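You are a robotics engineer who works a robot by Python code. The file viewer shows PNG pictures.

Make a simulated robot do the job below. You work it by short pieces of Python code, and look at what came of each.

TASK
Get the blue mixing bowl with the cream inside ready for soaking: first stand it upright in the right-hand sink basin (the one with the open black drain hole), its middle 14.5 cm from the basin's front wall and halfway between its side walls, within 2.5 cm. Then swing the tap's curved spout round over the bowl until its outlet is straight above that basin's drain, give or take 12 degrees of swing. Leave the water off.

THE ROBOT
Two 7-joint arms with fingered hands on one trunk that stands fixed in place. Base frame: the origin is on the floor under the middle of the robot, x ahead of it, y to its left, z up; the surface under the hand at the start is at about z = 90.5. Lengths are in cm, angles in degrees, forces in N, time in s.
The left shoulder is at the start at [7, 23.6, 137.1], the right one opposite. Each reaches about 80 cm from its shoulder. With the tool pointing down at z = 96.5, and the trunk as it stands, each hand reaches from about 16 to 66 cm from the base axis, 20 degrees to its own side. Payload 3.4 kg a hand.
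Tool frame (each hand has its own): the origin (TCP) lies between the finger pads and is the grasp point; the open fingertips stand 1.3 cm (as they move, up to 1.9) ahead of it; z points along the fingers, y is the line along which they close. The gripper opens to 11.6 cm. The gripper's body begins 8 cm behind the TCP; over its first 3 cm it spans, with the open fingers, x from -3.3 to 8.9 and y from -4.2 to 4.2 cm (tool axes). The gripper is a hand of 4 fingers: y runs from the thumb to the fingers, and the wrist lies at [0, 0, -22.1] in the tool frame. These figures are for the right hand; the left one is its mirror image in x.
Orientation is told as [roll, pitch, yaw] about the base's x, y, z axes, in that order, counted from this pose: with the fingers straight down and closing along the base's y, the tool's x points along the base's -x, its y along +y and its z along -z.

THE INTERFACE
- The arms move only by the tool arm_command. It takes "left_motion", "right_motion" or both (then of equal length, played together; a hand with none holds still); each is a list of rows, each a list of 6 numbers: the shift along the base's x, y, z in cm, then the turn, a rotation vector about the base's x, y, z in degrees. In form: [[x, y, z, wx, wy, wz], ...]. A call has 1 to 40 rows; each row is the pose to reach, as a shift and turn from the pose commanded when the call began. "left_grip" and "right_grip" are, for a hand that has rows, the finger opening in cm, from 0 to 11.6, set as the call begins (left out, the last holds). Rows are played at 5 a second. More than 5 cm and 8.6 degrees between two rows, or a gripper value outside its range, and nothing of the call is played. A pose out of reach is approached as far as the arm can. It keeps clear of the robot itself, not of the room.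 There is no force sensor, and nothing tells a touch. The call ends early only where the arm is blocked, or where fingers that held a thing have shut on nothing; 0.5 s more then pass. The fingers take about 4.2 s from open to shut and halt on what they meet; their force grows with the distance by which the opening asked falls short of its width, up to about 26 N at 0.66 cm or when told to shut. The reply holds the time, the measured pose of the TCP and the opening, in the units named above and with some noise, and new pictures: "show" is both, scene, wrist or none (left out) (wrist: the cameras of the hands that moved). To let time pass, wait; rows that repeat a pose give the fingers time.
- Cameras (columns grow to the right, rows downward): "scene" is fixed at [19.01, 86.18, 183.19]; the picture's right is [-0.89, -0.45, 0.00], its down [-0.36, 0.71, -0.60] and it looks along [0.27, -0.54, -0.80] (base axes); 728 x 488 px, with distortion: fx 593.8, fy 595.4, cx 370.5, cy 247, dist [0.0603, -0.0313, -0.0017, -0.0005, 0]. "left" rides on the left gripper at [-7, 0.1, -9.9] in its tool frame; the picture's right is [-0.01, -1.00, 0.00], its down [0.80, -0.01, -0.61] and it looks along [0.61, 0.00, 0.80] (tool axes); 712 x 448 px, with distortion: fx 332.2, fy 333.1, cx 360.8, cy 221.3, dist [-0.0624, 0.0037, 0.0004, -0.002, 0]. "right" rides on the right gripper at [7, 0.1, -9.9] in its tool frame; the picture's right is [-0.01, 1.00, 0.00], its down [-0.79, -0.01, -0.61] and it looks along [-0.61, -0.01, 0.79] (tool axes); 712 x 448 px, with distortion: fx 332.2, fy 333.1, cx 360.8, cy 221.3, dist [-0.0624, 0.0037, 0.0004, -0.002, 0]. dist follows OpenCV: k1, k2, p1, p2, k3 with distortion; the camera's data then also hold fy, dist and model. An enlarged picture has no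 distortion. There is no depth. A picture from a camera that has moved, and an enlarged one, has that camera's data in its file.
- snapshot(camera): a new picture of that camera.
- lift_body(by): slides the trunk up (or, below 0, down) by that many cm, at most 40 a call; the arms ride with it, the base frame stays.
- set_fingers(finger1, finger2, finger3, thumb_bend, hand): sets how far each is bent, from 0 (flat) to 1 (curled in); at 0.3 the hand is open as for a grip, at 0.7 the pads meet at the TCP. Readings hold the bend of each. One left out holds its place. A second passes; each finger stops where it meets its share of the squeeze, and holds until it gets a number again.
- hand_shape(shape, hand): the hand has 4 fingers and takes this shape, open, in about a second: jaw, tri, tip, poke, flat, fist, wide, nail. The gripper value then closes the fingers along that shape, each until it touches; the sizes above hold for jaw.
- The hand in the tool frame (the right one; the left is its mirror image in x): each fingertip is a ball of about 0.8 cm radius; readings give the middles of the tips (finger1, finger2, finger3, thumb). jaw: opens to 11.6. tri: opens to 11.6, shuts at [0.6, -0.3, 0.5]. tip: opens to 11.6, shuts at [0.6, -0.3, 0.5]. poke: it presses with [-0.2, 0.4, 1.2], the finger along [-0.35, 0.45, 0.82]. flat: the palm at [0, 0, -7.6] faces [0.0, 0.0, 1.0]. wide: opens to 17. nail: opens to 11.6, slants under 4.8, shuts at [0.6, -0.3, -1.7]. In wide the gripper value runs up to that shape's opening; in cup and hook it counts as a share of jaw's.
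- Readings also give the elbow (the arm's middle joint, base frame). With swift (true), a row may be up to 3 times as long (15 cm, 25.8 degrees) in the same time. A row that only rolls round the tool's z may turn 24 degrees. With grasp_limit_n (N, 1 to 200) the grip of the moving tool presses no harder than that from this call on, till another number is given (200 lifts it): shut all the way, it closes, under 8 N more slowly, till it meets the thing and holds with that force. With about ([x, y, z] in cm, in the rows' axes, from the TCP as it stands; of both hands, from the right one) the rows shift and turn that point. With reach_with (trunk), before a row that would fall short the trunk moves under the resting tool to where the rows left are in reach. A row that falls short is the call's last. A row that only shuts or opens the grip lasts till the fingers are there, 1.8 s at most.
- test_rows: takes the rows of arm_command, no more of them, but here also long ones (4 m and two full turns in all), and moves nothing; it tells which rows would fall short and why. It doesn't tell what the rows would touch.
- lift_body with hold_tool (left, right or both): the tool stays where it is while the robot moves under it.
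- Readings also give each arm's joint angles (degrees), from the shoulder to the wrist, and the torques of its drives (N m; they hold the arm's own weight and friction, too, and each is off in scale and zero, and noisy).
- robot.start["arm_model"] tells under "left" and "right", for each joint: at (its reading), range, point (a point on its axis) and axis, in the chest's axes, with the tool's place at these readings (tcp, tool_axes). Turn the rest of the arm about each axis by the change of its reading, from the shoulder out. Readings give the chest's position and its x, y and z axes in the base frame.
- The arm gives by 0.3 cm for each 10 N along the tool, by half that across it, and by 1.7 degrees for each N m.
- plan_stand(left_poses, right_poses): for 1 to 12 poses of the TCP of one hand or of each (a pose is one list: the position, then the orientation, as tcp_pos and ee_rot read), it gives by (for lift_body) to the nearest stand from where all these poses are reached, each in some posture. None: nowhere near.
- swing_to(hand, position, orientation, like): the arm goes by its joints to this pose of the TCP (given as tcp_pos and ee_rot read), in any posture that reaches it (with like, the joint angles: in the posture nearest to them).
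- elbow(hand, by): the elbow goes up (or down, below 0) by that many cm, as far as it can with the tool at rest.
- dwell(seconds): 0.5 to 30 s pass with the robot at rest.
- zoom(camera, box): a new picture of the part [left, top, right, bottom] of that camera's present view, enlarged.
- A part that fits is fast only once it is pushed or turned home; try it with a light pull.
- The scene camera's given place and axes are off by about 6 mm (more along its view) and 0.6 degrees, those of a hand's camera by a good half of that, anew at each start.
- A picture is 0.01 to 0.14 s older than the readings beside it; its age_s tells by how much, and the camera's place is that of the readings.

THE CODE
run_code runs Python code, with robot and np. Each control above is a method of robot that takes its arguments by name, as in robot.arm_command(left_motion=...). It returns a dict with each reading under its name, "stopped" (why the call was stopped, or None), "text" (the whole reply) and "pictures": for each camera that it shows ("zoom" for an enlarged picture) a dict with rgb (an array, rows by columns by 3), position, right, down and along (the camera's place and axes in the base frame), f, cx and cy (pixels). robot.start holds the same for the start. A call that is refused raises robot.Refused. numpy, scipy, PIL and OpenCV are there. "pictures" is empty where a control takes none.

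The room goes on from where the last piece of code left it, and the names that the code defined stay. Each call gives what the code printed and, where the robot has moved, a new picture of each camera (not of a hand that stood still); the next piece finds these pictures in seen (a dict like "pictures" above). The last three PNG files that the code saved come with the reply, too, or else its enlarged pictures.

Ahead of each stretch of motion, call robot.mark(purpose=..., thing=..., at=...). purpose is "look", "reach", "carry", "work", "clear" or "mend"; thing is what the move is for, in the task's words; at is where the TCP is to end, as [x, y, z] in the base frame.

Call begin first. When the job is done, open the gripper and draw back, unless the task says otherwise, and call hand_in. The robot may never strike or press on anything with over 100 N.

Request:
begin()

```text
The code runs in /workdir/runs/start0.
clock: 0.0
left_tcp_pos: [29.92, 37.25, 138.71]
left_ee_rot: [0.5, 1.2, -0.8]
left_width: 11.6
left_shape: jaw
left_bend: [0.3, 0.3, 0.3, 0.3]
left_fingertips: [[-1.91, 6.63, 0.38], [1.95, 6.56, 0.51], [1.83, -6.65, 0.56], [-1.95, -6.57, 0.49]]
left_joint angles: [31.5, 114.3, -3.2, 112.0, -56.4, 109.2, -70.7]
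left_joint torques: [2.58, 6.74, 4.49, -2.79, -0.05, -0.01, 0.0]
left_elbow: [3.64, 48.73, 147.88]
right_tcp_pos: [40.82, 5.33, 136.25]
right_ee_rot: [0.1, -0.5, -1.8]
right_width: 11.58
right_shape: jaw
right_bend: [0.3, 0.3, 0.3, 0.3]
right_fingertips: [[1.9, 6.54, 0.52], [-1.91, 6.65, 0.52], [-1.93, -6.6, 0.51], [1.97, -6.58, 0.44]]
right_joint angles: [110.0, -7.6, -75.3, 63.8, 102.7, -110.3, -12.2]
right_joint torques: [11.92, 2.22, 4.56, -1.45, 0.02, -0.01, -0.03]
right_elbow: [31.83, -17.12, 146.97]
trunk travel left (down, up): [-87.8, 6.2]
chest position: [-0.66, -3.89, 137.76]
chest axes: [[1.0, -0.0001, 0.005], [-0.0001, 0.9996, 0.0275], [-0.005, -0.0275, 0.9996]]
at 0 s; pictures: scene, right, left
```

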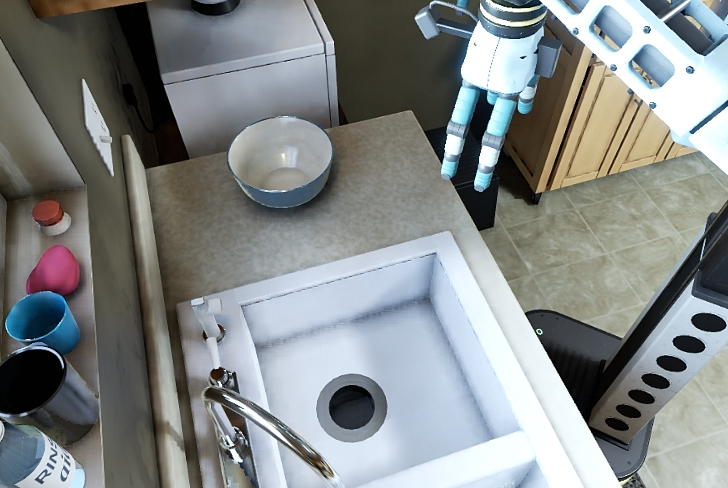

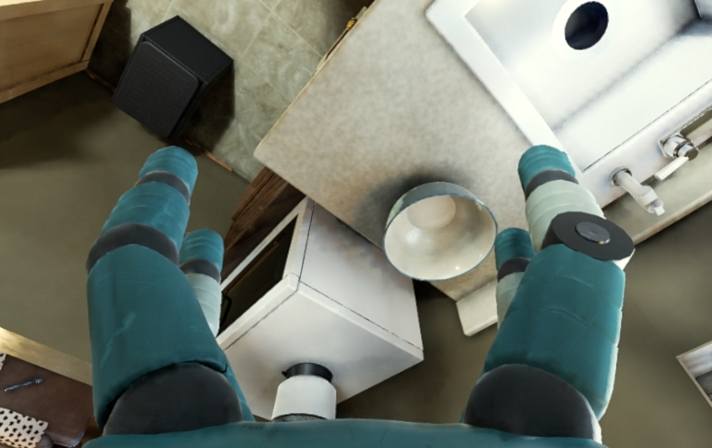

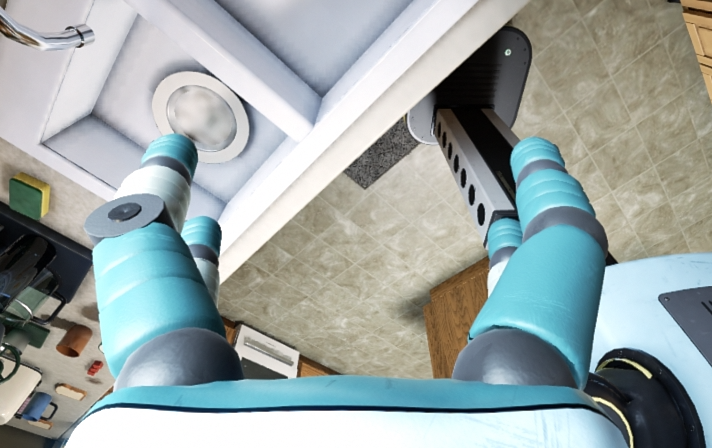

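```python
import cv2, json
from PIL import Image
S=robot.start
print(S.keys())
for k,p in S['pictures'].items():
    print(k,{a:(b if a!='rgb' else b.shape) for a,b in p.items()})
print(S['arm_model'])
P0=S['pictures']
for k in P0:
    Image.fromarray(P0[k]['rgb']).resize((P0[k]['rgb'].shape[1]*2,P0[k]['rgb'].shape[0]*2),Image.LANCZOS).save(f'start_{k}.png')
```

```text
dict_keys(['stopped', 'text', 'clock', 'left_tcp_pos', 'left_ee_rot', 'left_width', 'left_shape', 'left_bend', 'left_fingertips', 'left_joint angles', 'left_joint torques', 'left_elbow', 'right_tcp_pos', 'right_ee_rot', 'right_width', 'right_shape', 'right_bend', 'right_fingertips', 'right_joint angles', 'right_joint torques', 'right_elbow', 'trunk travel left (down, up)', 'chest position', 'chest axes', 'pictures', 'arm_model'])
scene {'position': array([ 19.01,  86.18, 183.19]), 'right': array([-0.8944, -0.4473,  0.    ]), 'down': array([-0.3563,  0.7125, -0.6044]), 'along': array([ 0.2703, -0.5406, -0.7967]), 'f': 593.8, 'cx': 370.5, 'cy': 247.0, 'fy': 595.4, 'dist': array([ 0.0603, -0.0313, -0.0017, -0.0005,  0.    ]), 'model': 'radial', 'age_s': 0.067, 'rgb': (488, 728, 3)}
right {'position': array([ 33.64,   5.76, 146.  ]), 'right': array([0.0407, 0.9992, 0.0013]), 'down': array([ 0.7885, -0.0328,  0.6142]), 'along': array([ 0.6138, -0.024 , -0.7891]), 'f': 332.2, 'cx': 360.8, 'cy': 221.3, 'fy': 333.1, 'dist': array([-0.0624,  0.0037,  0.0004, -0.002 ,  0.    ]), 'model': 'radial', 'age_s': 0.022, 'rgb': (448, 712, 3)}
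left {'position': array([ 37.1 ,  36.88, 148.49]), 'right': array([-0.0074, -0.9999, -0.0093]), 'down': array([-7.827e-01,  1.000e-04,  6.223e-01]), 'along': array([-0.6223,  0.0119, -0.7827]), 'f': 332.2, 'cx': 360.8, 'cy': 221.3, 'fy': 333.1, 'dist': array([-0.0624,  0.0037,  0.0004, -0.002 ,  0.    ]), 'model': 'radial', 'age_s': 0.037, 'rgb': (448, 712, 3)}
{'left': {'at': [31.46, 114.28, -3.18, 111.98, -56.43, 109.18, -70.75], 'range': [[-66.0, 170.0], [-23.0, 147.0], [-147.0, 147.0], [2.0, 144.0], [-164.0, 164.0], [-115.0, 115.0], [-172.0, 172.0]], 'point': [[7.68, 20.67, -1.19], [7.68, 27.36, -1.37], [5.94, 34.91, 1.31], [4.38, 52.65, 8.91], [13.47, 52.11, 13.36], [31.96, 45.68, 19.88], [31.8, 45.44, 14.39]], 'axis': [[0.0001, -0.9996, 0.0275], [0.8556, 0.0144, 0.5174], [0.213, -0.9209, -0.3266], [0.4236, 0.3882, -0.8185], [-0.8962, 0.3113, -0.3161], [0.3442, 0.9374, -0.0528], [0.0301, 0.0451, 0.9985]], 'slides': [False, False, False, False, False, False, False], 'tcp': [31.29, 44.68, -2.23], 'tool_axes': [[-0.9994, 0.0169, 0.0294], [0.0155, 0.9988, -0.0456], [-0.0301, -0.0451, -0.9985]]}, 'right': {'at': [109.96, -7.61, -75.34, 63.76, 102.7, -110.28, -12.21], 'range': [[-66.0, 170.0], [-23.0, 147.0], [-147.0, 147.0], [2.0, 144.0], [-164.0, 164.0], [-115.0, 115.0], [-172.0, 172.0]], 'point': [[7.69, -13.16, -0.26], [7.69, -19.84, -0.07], [15.35, -18.68, 2.63], [32.62, -13.2, 9.43], [37.5, -5.06, 12.95], [42.2, 14.08, 19.09], [42.2, 13.79, 13.6]], 'axis': [[0.0001, -0.9996, 0.0275], [0.3367, -0.0259, -0.9413], [0.9333, 0.1417, 0.3299], [-0.2941, -0.2254, 0.9288], [0.2279, 0.9272, 0.2972], [0.9701, -0.2422, 0.0117], [-0.0013, -0.0534, -0.9986]], 'slides': [False, False, False, False, False, False, False], 'tcp': [42.17, 12.9, -3.02], 'tool_axes': [[-0.9995, 0.0319,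 -0.0004], [0.0318, 0.9981, -0.0534], [-0.0013, -0.0534, -0.9986]]}}
at 0 s; pictures: start_scene.png, start_right.png, start_left.png
```

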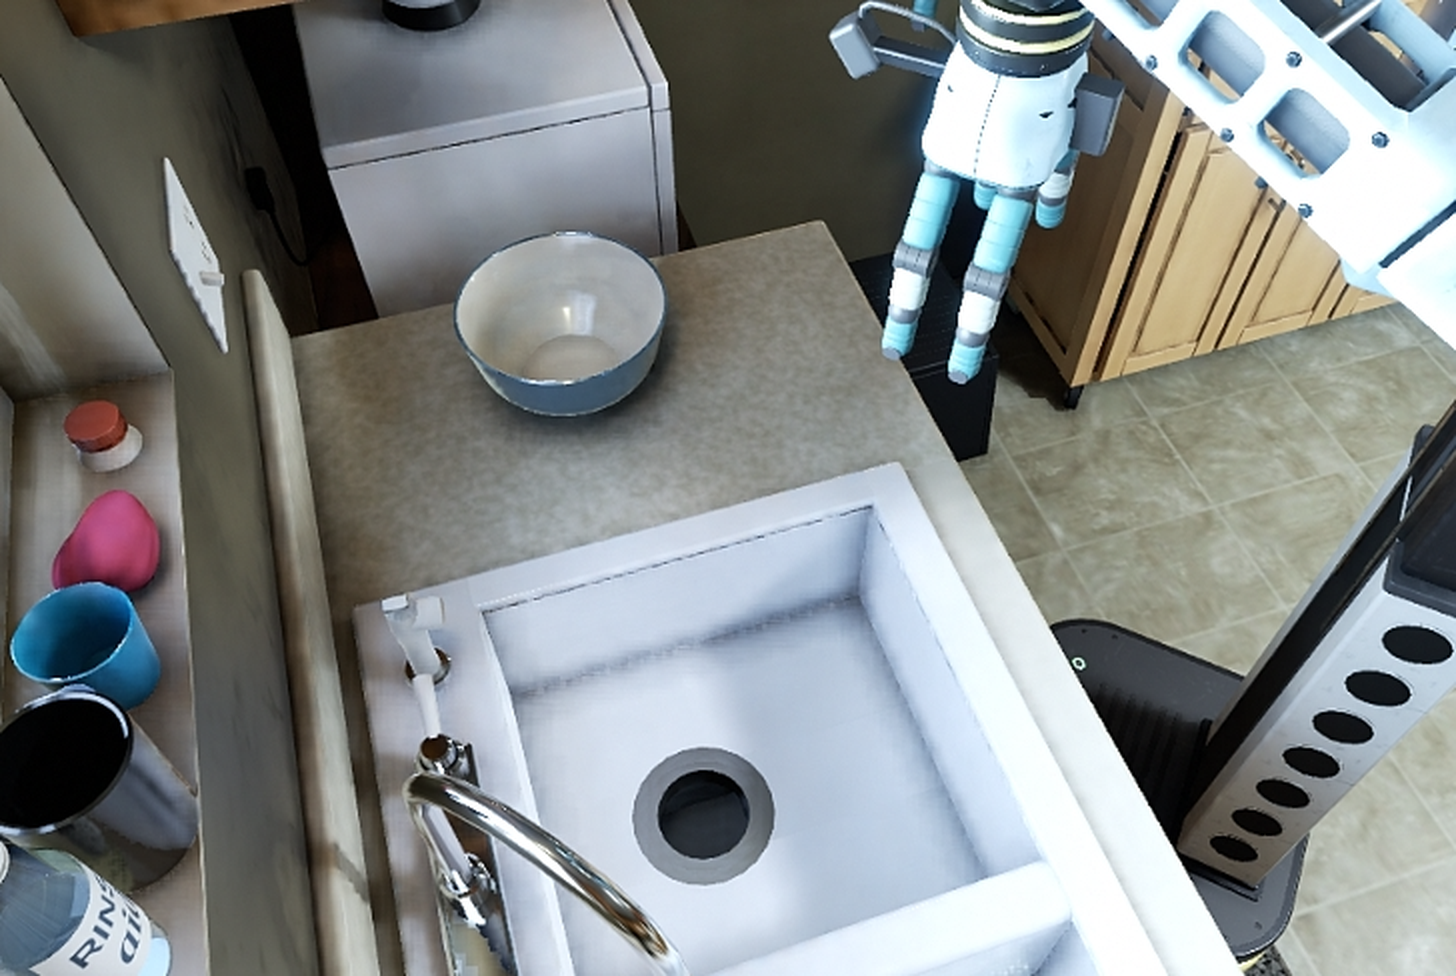

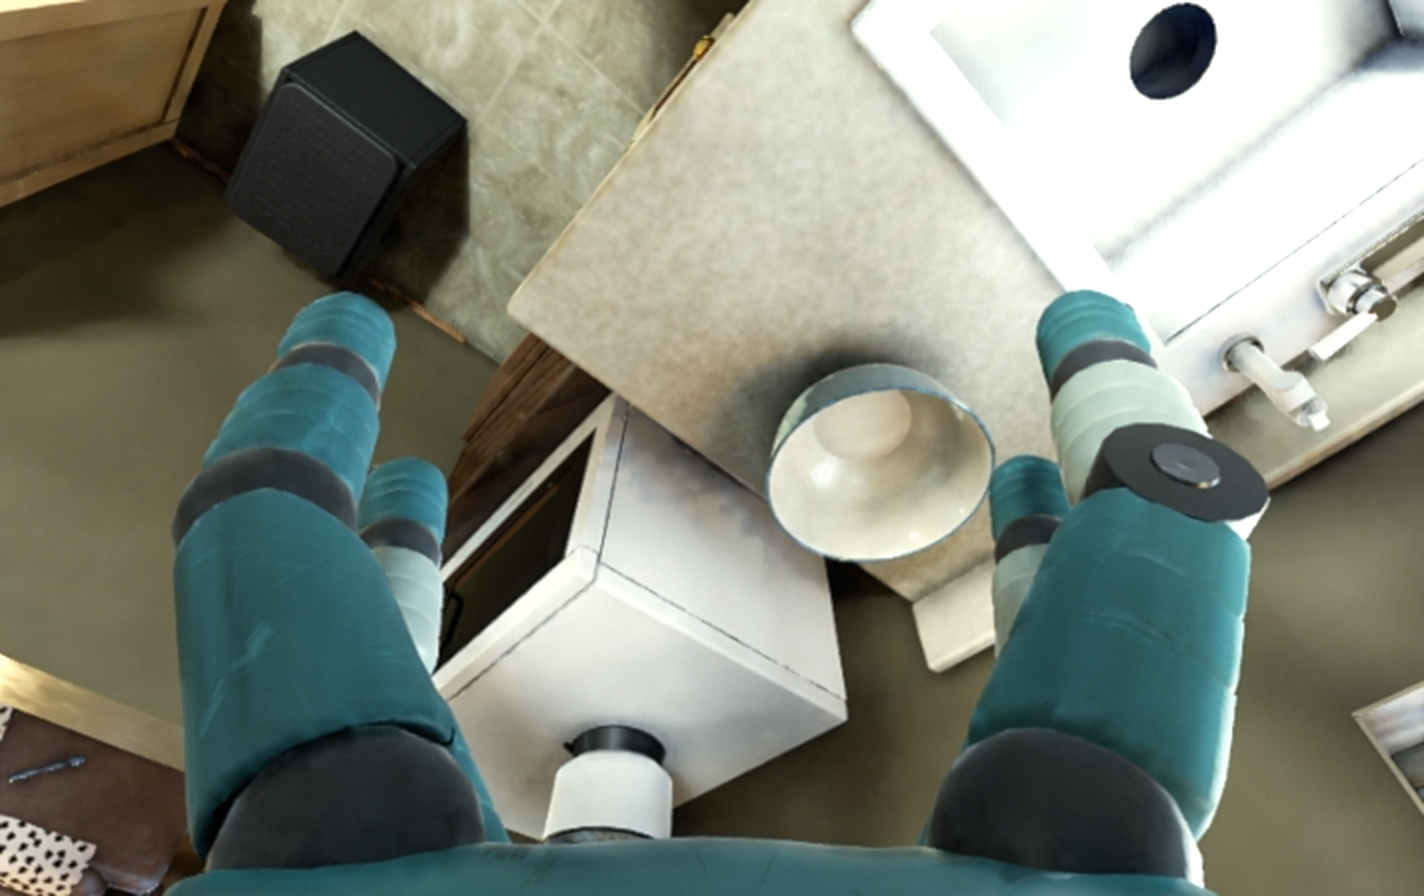

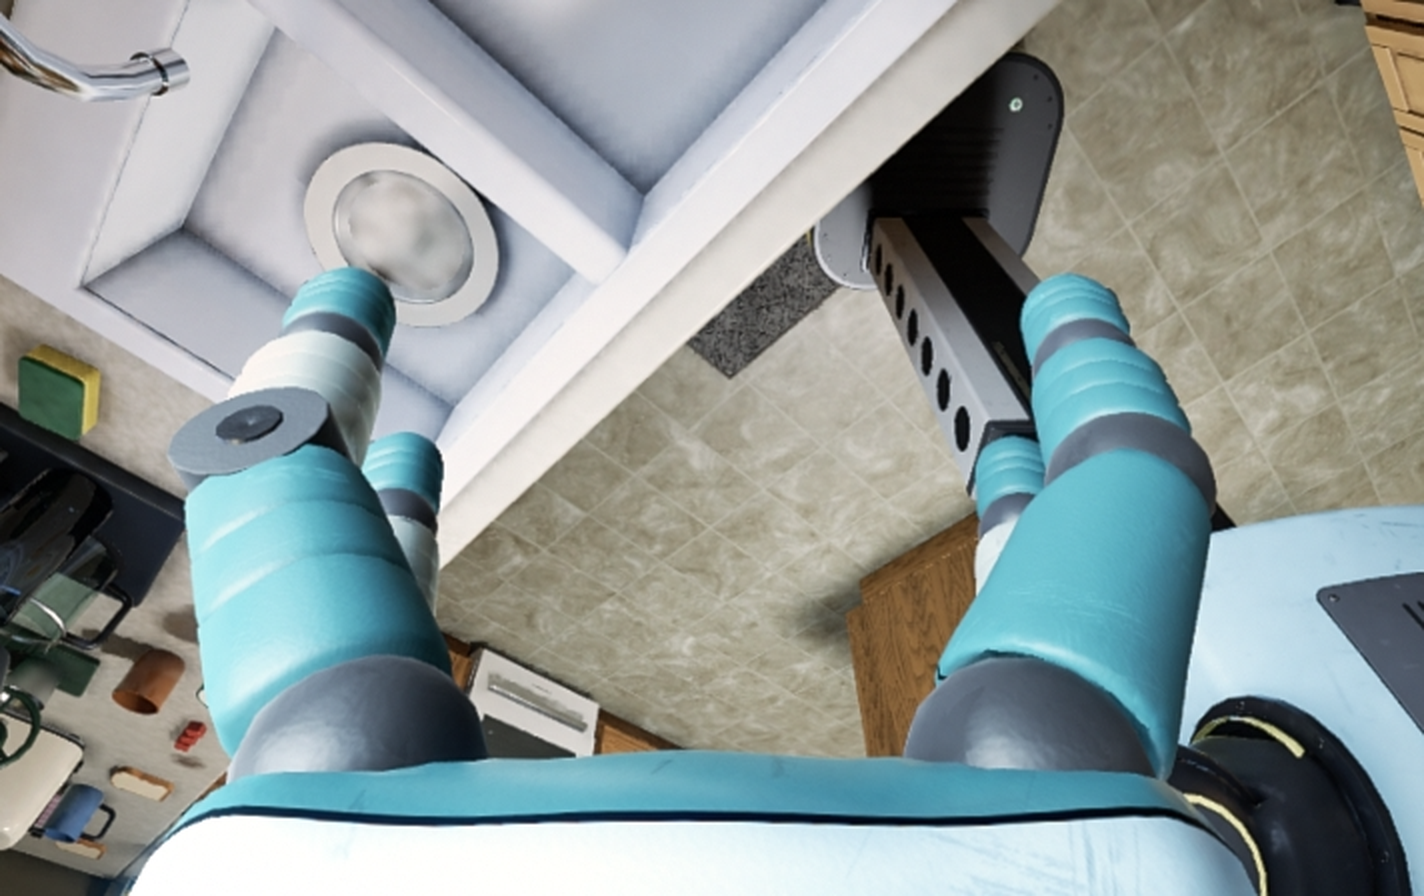

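```python
def Kof(p):
    return np.array([[p['f'],0,p['cx']],[0,p.get('fy',p['f']),p['cy']],[0,0,1.]])
def Dof(p):
    return np.array(p.get('dist',np.zeros(5)),float)
def Rof(p):
    return np.array([p['right'],p['down'],p['along']],float)
def ray(p,uv):
    n=cv2.undistortPoints(np.array(uv,float).reshape(-1,1,2),Kof(p),Dof(p)).reshape(-1,2)
    d=np.c_[n,np.ones(len(n))]@Rof(p)
    d/=np.linalg.norm(d,axis=1)[:,None]
    return d
def onz(p,uv,z):
    d=ray(p,uv);o=np.array(p['position'],float)
    r=o+d*((z-o[2])/d[:,2])[:,None]
    return r if len(r)>1 else r[0]
def proj(p,X):
    X=np.array(X,float).reshape(-1,3)
    c=(X-p['position'])@Rof(p).T
    uv,_=cv2.projectPoints(c,np.zeros(3),np.zeros(3),Kof(p),Dof(p))
    return uv.reshape(-1,2)
def tri(obs):
    A=np.zeros((3,3));b=np.zeros(3);L=[]
    for p,uv in obs:
        d=ray(p,uv)[0];o=np.array(p['position'],float)
        M=np.eye(3)-np.outer(d,d);A+=M;b+=M@o;L.append((M,o))
    X=np.linalg.solve(A,b)
    return X,[round(float(np.linalg.norm(M@(X-o))),2) for M,o in L]
np.set_printoptions(precision=2,suppress=True)
Z={}
def zm(name,cam,box):
    r=robot.zoom(camera=cam,box=box);p=r['pictures']['zoom'];Z[name]=p
    Image.fromarray(p['rgb']).save(name+'.png');print(name,p['rgb'].shape,p['f'],p['cx'],p['cy'],p['along'])
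    return p
zm('z_bowl','scene',[215,100,350,220])
zm('z_tap','scene',[170,280,380,488])
zm('z_bowl_r','right',[370,165,510,295])
```

```text
z_bowl (485, 728, 3) 2418.0 720.6 594.0 [ 0.27 -0.54 -0.8 ]
z_tap (485, 728, 3) 1399.6 587.3 -77.4 [ 0.27 -0.54 -0.8 ]
z_bowl_r (449, 712, 3) 1130.9 81.4 194.4 [ 0.61 -0.02 -0.79]
at 0 s; pictures: z_bowl.png, z_tap.png, z_bowl_r.png
```

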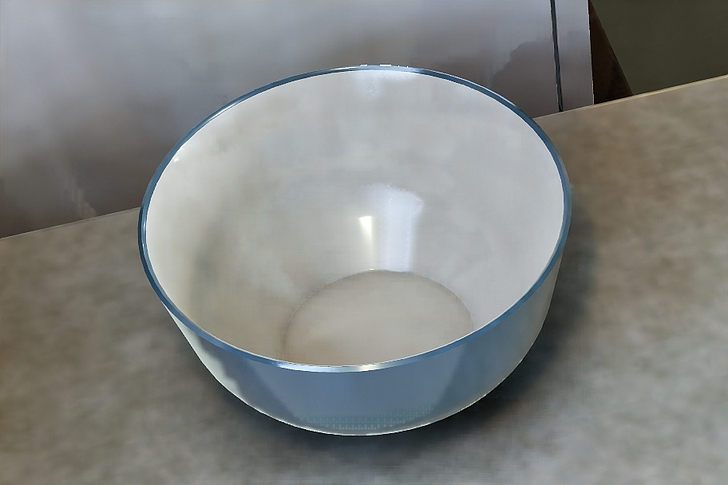

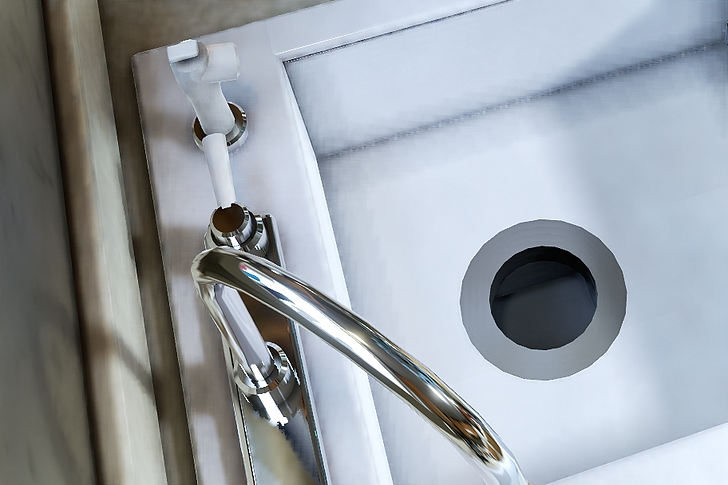

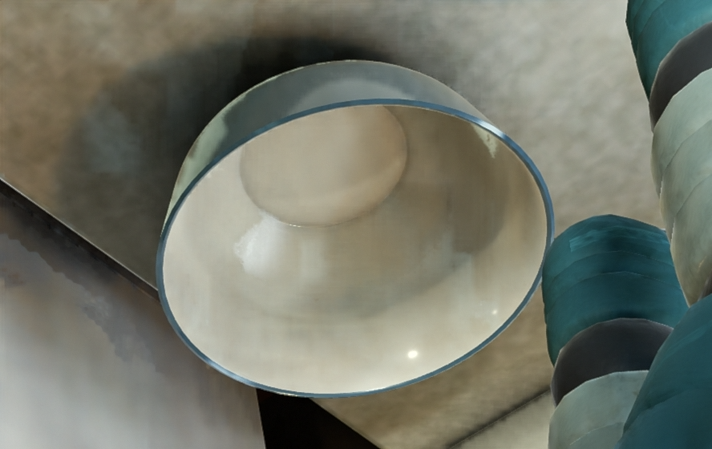

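```python
from scipy.optimize import least_squares
rim_s=np.array([[141,230],[148,196],[175,148],[220,108],[280,81],[340,69],[380,67.5],[430,72],[490,94],[535,127],[560,165],[568,205],[560,250],[530,296],[480,332],[420,358],[370,367],[330,369],[280,364],[220,343],[175,311],[148,268]])
rim_r=np.array([[160,265],[168,222],[200,177],[250,137],[310,111],[370,101.5],[430,106],[480,123],[520,153],[545,190],[551,225],[541,270],[510,319],[460,362],[400,386],[330,396],[270,390],[220,370],[180,332],[164,295]])
def fitcirc(obs,x0):
    def res(x):
        out=[]
        for p,uv in obs:
            X=onz(p,uv,x[2]);out+=list(np.linalg.norm(X[:,:2]-x[:2],axis=1)-x[3])
        return out
    r=least_squares(res,x0);return r.x,np.std(r.fun)
print(fitcirc([(Z['z_bowl'],rim_s),(Z['z_bowl_r'],rim_r)],[65,20,100,10]))
for z in [98,99,100,101,102]:
  for p,uv in [(Z['z_bowl'],rim_s),(Z['z_bowl_r'],rim_r)]:
    X=onz(p,uv,z);r=least_squares(lambda x:np.linalg.norm(X[:,:2]-x[:2],axis=1)-x[2],[65,20,10]);print(z,r.x,np.std(r.fun))
sc,rc,lc=P0['scene'],P0['right'],P0['left']
print('counter corner',tri([(sc,[411,110]),(rc,[254,154])]))
print('sink outer corner',tri([(sc,[449.5,231]),(rc,[426,14])]))
print('sink inner corner',tri([(sc,[436,252.5]),(rc,[465,16])]))
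print('sink inner back corner',tri([(sc,[241,306]),(rc,[583,172])]))
print('drain',tri([(sc,[351.5,407]),(rc,[586.5,25.5])]))
zm('z_sink1','scene',[380,220,560,340])
zm('z_sink2','scene',[400,368,580,488])
zm('z_sink_r','right',[480,0,712,230])
```

```text
(array([ 72.74,  18.27, 102.03,  10.13]), np.float64(0.2298377804641276))
98 [75.15 14.91 10.76] 0.07120928894923076
98 [76.62 19.38 10.93] 0.07459030928278125
99 [74.49 15.74 10.63] 0.07037340106392381
99 [75.72 19.1  10.7 ] 0.07303634450605752
100 [73.84 16.58 10.5 ] 0.06953751317861852
100 [74.83 18.82 10.48] 0.0714823797293335
101 [73.18 17.42 10.38] 0.06870162529331172
101 [73.93 18.53 10.25] 0.06992841495260815
102 [72.52 18.25 10.25] 0.06786573740800497
102 [73.04 18.25 10.02] 0.06837445017588412
counter corner (array([ 58.71, -13.72,  93.67]), [0.1, 0.1])
sink outer corner (array([38.25, 14.64, 92.99]), [0.63, 0.63])
sink inner corner (array([38.66, 20.26, 92.53]), [0.61, 0.61])
sink inner back corner (array([64.9 , 46.56, 92.41]), [0.33, 0.33])
drain (array([42.23, 48.66, 75.92]), [0.46, 0.46])
z_sink1 (485, 728, 3) 2409.9 -38.0 109.0 [ 0.27 -0.54 -0.8 ]
z_sink2 (485, 728, 3) 2420.3 -119.6 -488.2 [ 0.27 -0.54 -0.8 ]
z_sink_r (449, 712, 3) 575.7 1.7 432.9 [ 0.61 -0.02 -0.79]
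at 0 s; pictures: z_sink1.png, z_sink2.png, z_sink_r.png
```

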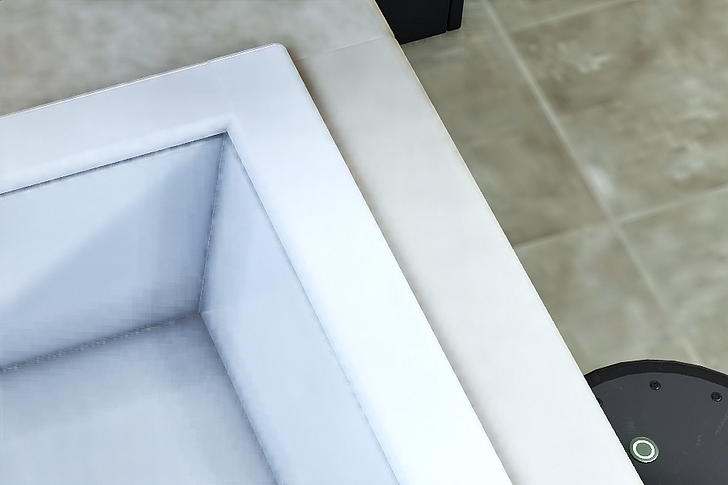

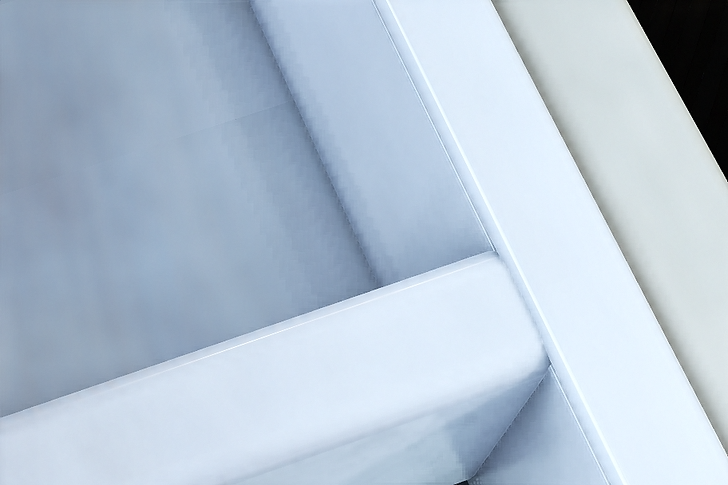

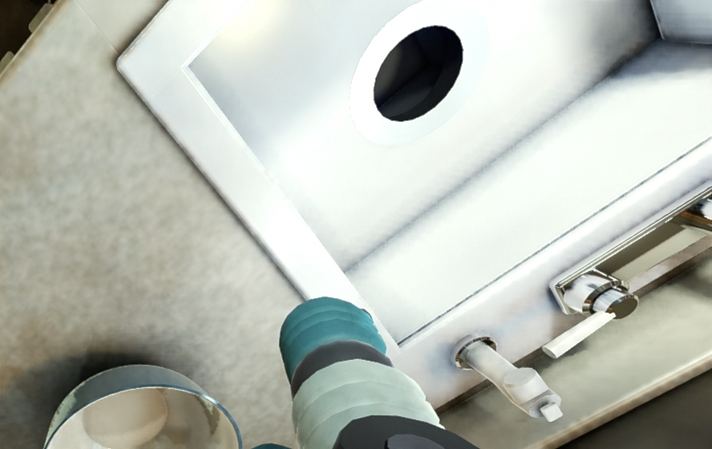

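```python
zm('z_l1','left',[0,0,180,120])
zm('z_l2','left',[190,0,440,170])
zm('z_hand','scene',[390,60,570,200])
```

```text
z_l1 (449, 712, 3) 1036.6 1272.0 771.8 [-0.62  0.01 -0.78]
z_l2 (449, 712, 3) 829.9 475.6 577.1 [-0.62  0.01 -0.78]
z_hand (485, 728, 3) 2077.4 -16.8 647.7 [ 0.27 -0.54 -0.8 ]
at 0 s; pictures: z_l1.png, z_l2.png, z_hand.png
```

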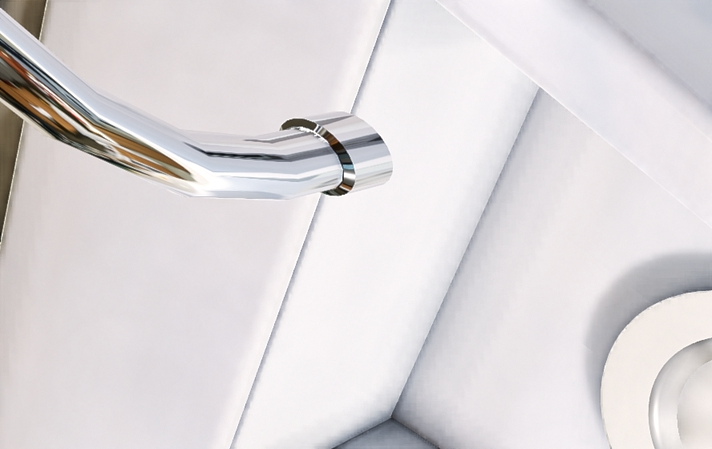

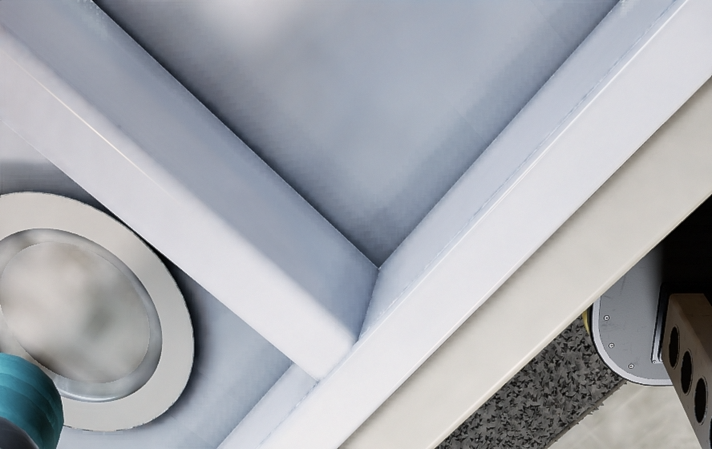

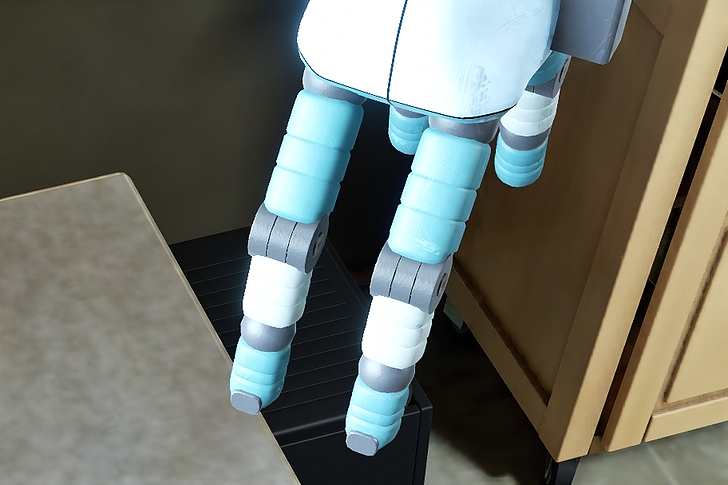

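```python
zm('z_r2','right',[200,100,380,300])
zm('z_r3','right',[590,100,712,230])
zm('z_s3','scene',[110,0,370,190])
```

```text
z_r2 (449, 712, 3) 733.2 515.5 272.9 [ 0.61 -0.02 -0.79]
z_r3 (449, 712, 3) 1046.0 -578.4 419.9 [ 0.61 -0.02 -0.79]
z_s3 (485, 728, 3) 1536.4 697.6 630.2 [ 0.27 -0.54 -0.8 ]
at 0 s; pictures: z_r2.png, z_r3.png, z_s3.png
```

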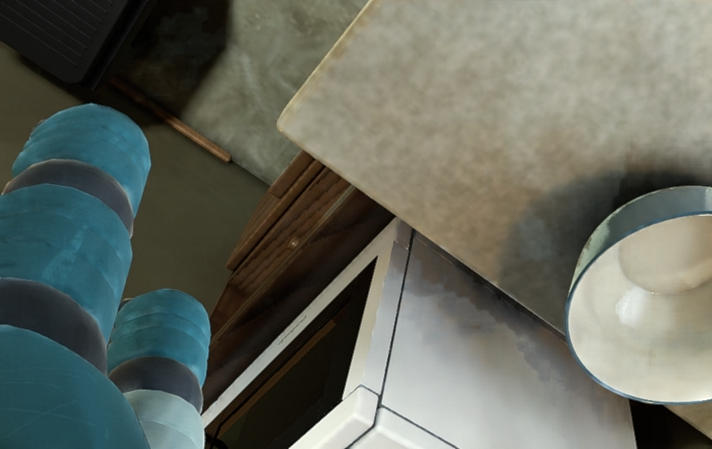

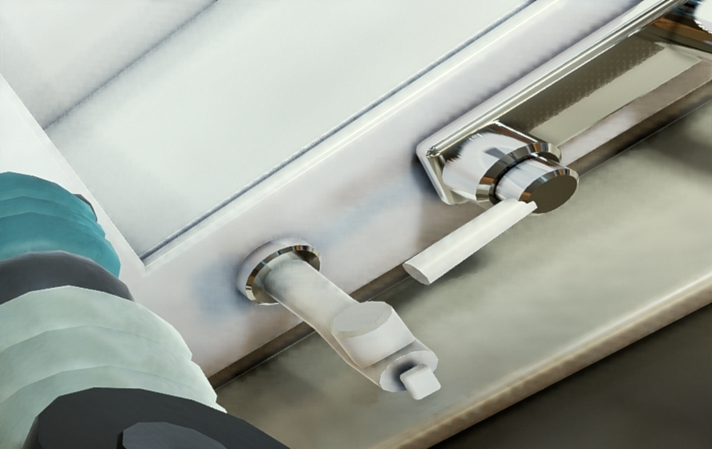

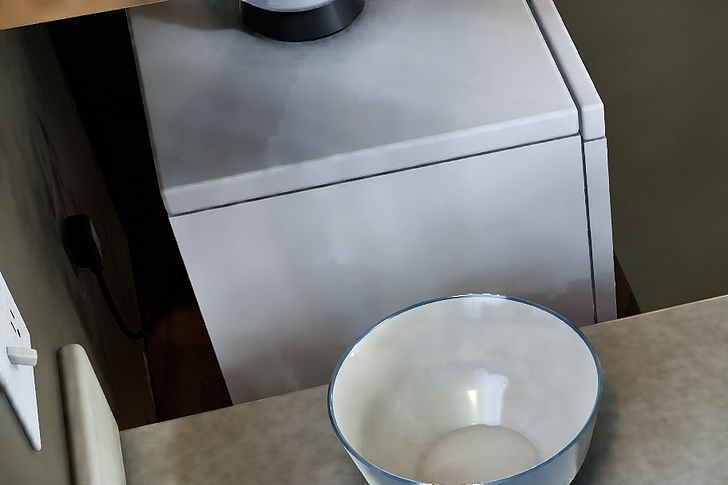

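```python
from scipy.spatial.transform import Rotation as Rot
R0=np.diag([-1.,1,-1])
def Rtool(rpy): return Rot.from_euler('xyz',rpy,degrees=True).as_matrix()@R0
def rpy_of(R): return Rot.from_matrix(R@R0.T).as_euler('xyz',degrees=True)
Rr=Rtool(S['right_ee_rot'])
tips=np.array(S['right_tcp_pos'])+np.array(S['right_fingertips'])@Rr.T
print(tips,proj(Z['z_hand'],tips))
print(proj(rc,tips))
Rl=Rtool(S['left_ee_rot'])
tipsl=np.array(S['left_tcp_pos'])+np.array(S['left_fingertips'])@Rl.T
print(proj(lc,tipsl))
Z['sc']=sc;Z['rc']=rc;Z['lc']=lc
CAM={'sc':0,'z_bowl':0,'z_tap':0,'z_sink1':0,'z_sink2':0,'z_hand':0,'z_s3':0,'rc':1,'z_bowl_r':1,'z_sink_r':1,'z_r2':1,'z_r3':1,'lc':2,'z_l1':2,'z_l2':2}
def corr(p,d):
    q=dict(p);R=Rof(p)
    q['position']=np.array(p['position'])+R.T@d[:3]
    Rn=Rot.from_rotvec(np.radians(d[3:6])).as_matrix()@R
    q['right'],q['down'],q['along']=Rn
    return q
pts={
'A':[('z_hand',[125,172]),('z_r2',[276,126])],
'B':[('z_sink1',[283,42]),('z_sink_r',[115,66])],
'C':[('z_sink1',[228,131]),('z_sink_r',[188,66])],
'D':[('z_tap',[284,61]),('z_r3',[142,260])],
'E':[('z_tap',[544,298]),('z_sink_r',[419,73])],
'F':[('z_tap',[229,219]),('z_r3',[554,191])],
'G':[('z_tap',[214,138]),('z_r3',[416,272])],
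'H':[('z_tap',[183,49]),('z_r3',[422,383])],
'I':[('z_s3',[581,134]),('z_r2',[380,405])],
'J':[('z_s3',[170,216]),('rc',[422,351])],
'K1':[('z_sink2',[495,252]),('z_l2',[358,340])],
'K2':[('z_sink2',[549,360]),('z_l2',[320,380])],
'L':[('z_sink1',[643,450]),('lc',[507.7,52])],
}
for k,o in pts.items(): print(k,tri([(Z[n],uv) for n,uv in o]))
lines={
'cfront':[('z_hand',[[130,178],[215,330],[300,484]]),('z_sink1',[[375,0],[513,247],[645,484]]),('z_sink2',[[627,0],[727,181]]),('z_r2',[[279,118],[369,0]]),('z_l2',[[711,193],[437,448]])],
}
for n,uv in lines['cfront']:
    X=onz(Z[n],uv,90.5);print(n,X,(X[:,0]+X[:,1])/2**.5)
```

```text
[[ 39.13  11.93 135.72]
 [ 42.94  11.92 135.76]
 [ 42.55  -1.33 135.75]
 [ 38.65  -1.18 135.78]] [[ 362.26 -134.14]
 [ 273.94 -158.89]
 [ 394.08 -307.54]
 [ 478.09 -286.02]]
[[542.92 158.69]
 [516.78 241.57]
 [199.87 244.24]
 [166.51 160.82]]
[[163.02 156.16]
 [197.86 239.09]
 [513.65 237.77]
 [542.01 156.16]]
A (array([ 58.86, -13.97,  93.51]), [0.21, 0.21])
B (array([38.34, 14.39, 92.87]), [0.67, 0.67])
C (array([38.67, 20.2 , 92.47]), [0.62, 0.62])
D (array([64.98, 46.44, 92.23]), [0.38, 0.38])
E (array([42.12, 48.68, 76.05]), [0.49, 0.49])
F (array([58.38, 60.82, 98.18]), [0.38, 0.38])
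G (array([62.73, 56.36, 98.29]), [0.36, 0.36])
H (array([ 65.53,  53.83, 104.12]), [0.35, 0.35])
I (array([ 75.95,  -6.37, 107.63]), [0.0, 0.0])
J (array([100.11,  16.46, 106.95]), [0.05, 0.05])
K1 (array([13.22, 45.79, 91.78]), [0.39, 0.39])
K2 (array([10.15, 48.87, 91.8 ]), [0.41, 0.41])
L (array([ 14.  , -10.2 ,  32.13]), [0.78, 0.78])
z_hand [[ 59.41 -16.8   90.5 ]
 [ 48.62  -5.88  90.5 ]
 [ 39.05   3.9   90.5 ]] [30.13 30.22 30.37]
z_sink1 [[35.05  7.93 90.5 ]
 [24.07 19.05 90.5 ]
 [14.99 28.27 90.5 ]] [30.39 30.49 30.59]
z_sink2 [[11.19 32.21 90.5 ]
 [ 5.44 38.09 90.5 ]] [30.69 30.78]
z_r2 [[ 59.85 -14.73  90.5 ]
 [ 50.66  -5.77  90.5 ]] [31.9  31.74]
z_l2 [[22.94 22.2  90.5 ]
 [ 4.1  40.73 90.5 ]] [31.91 31.7 ]
at 0 s; pictures: none, as the robot has not moved
```

```python
print(tipsl,proj(Z['z_hand'],tipsl))
im=Z['z_hand']['rgb'].copy()
for uv in proj(Z['z_hand'],tipsl): cv2.circle(im,tuple(int(a) for a in uv),24,(255,0,0),1)
Image.fromarray(im).resize((1456,970)).save('a.png')
im=cv2.resize(rc['rgb'],None,fx=2,fy=2,interpolation=cv2.INTER_CUBIC)
sph=np.random.randn(400,3);sph/=np.linalg.norm(sph,axis=1)[:,None]
for t in tips:
    uv=proj(rc,t+0.8*sph)*2+.5;cv2.polylines(im,[cv2.convexHull(uv.astype(np.int32))],True,(255,0,0),1)
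Image.fromarray(im).save('b.png')
im=cv2.resize(lc['rgb'],None,fx=2,fy=2,interpolation=cv2.INTER_CUBIC)
for t in tipsl:
    uv=proj(lc,t+0.8*sph)*2+.5;cv2.polylines(im,[cv2.convexHull(uv.astype(np.int32))],True,(255,0,0),1)
Image.fromarray(im).save('c.png')
```

```text
[[ 31.92  43.86 138.35]
 [ 28.05  43.84 138.3 ]
 [ 27.98  30.63 138.13]
 [ 31.77  30.66 138.12]] [[230.41 391.71]
 [352.13 434.99]
 [494.38 175.35]
 [385.26 142.63]]
at 0 s; pictures: a.png, b.png, c.png
```

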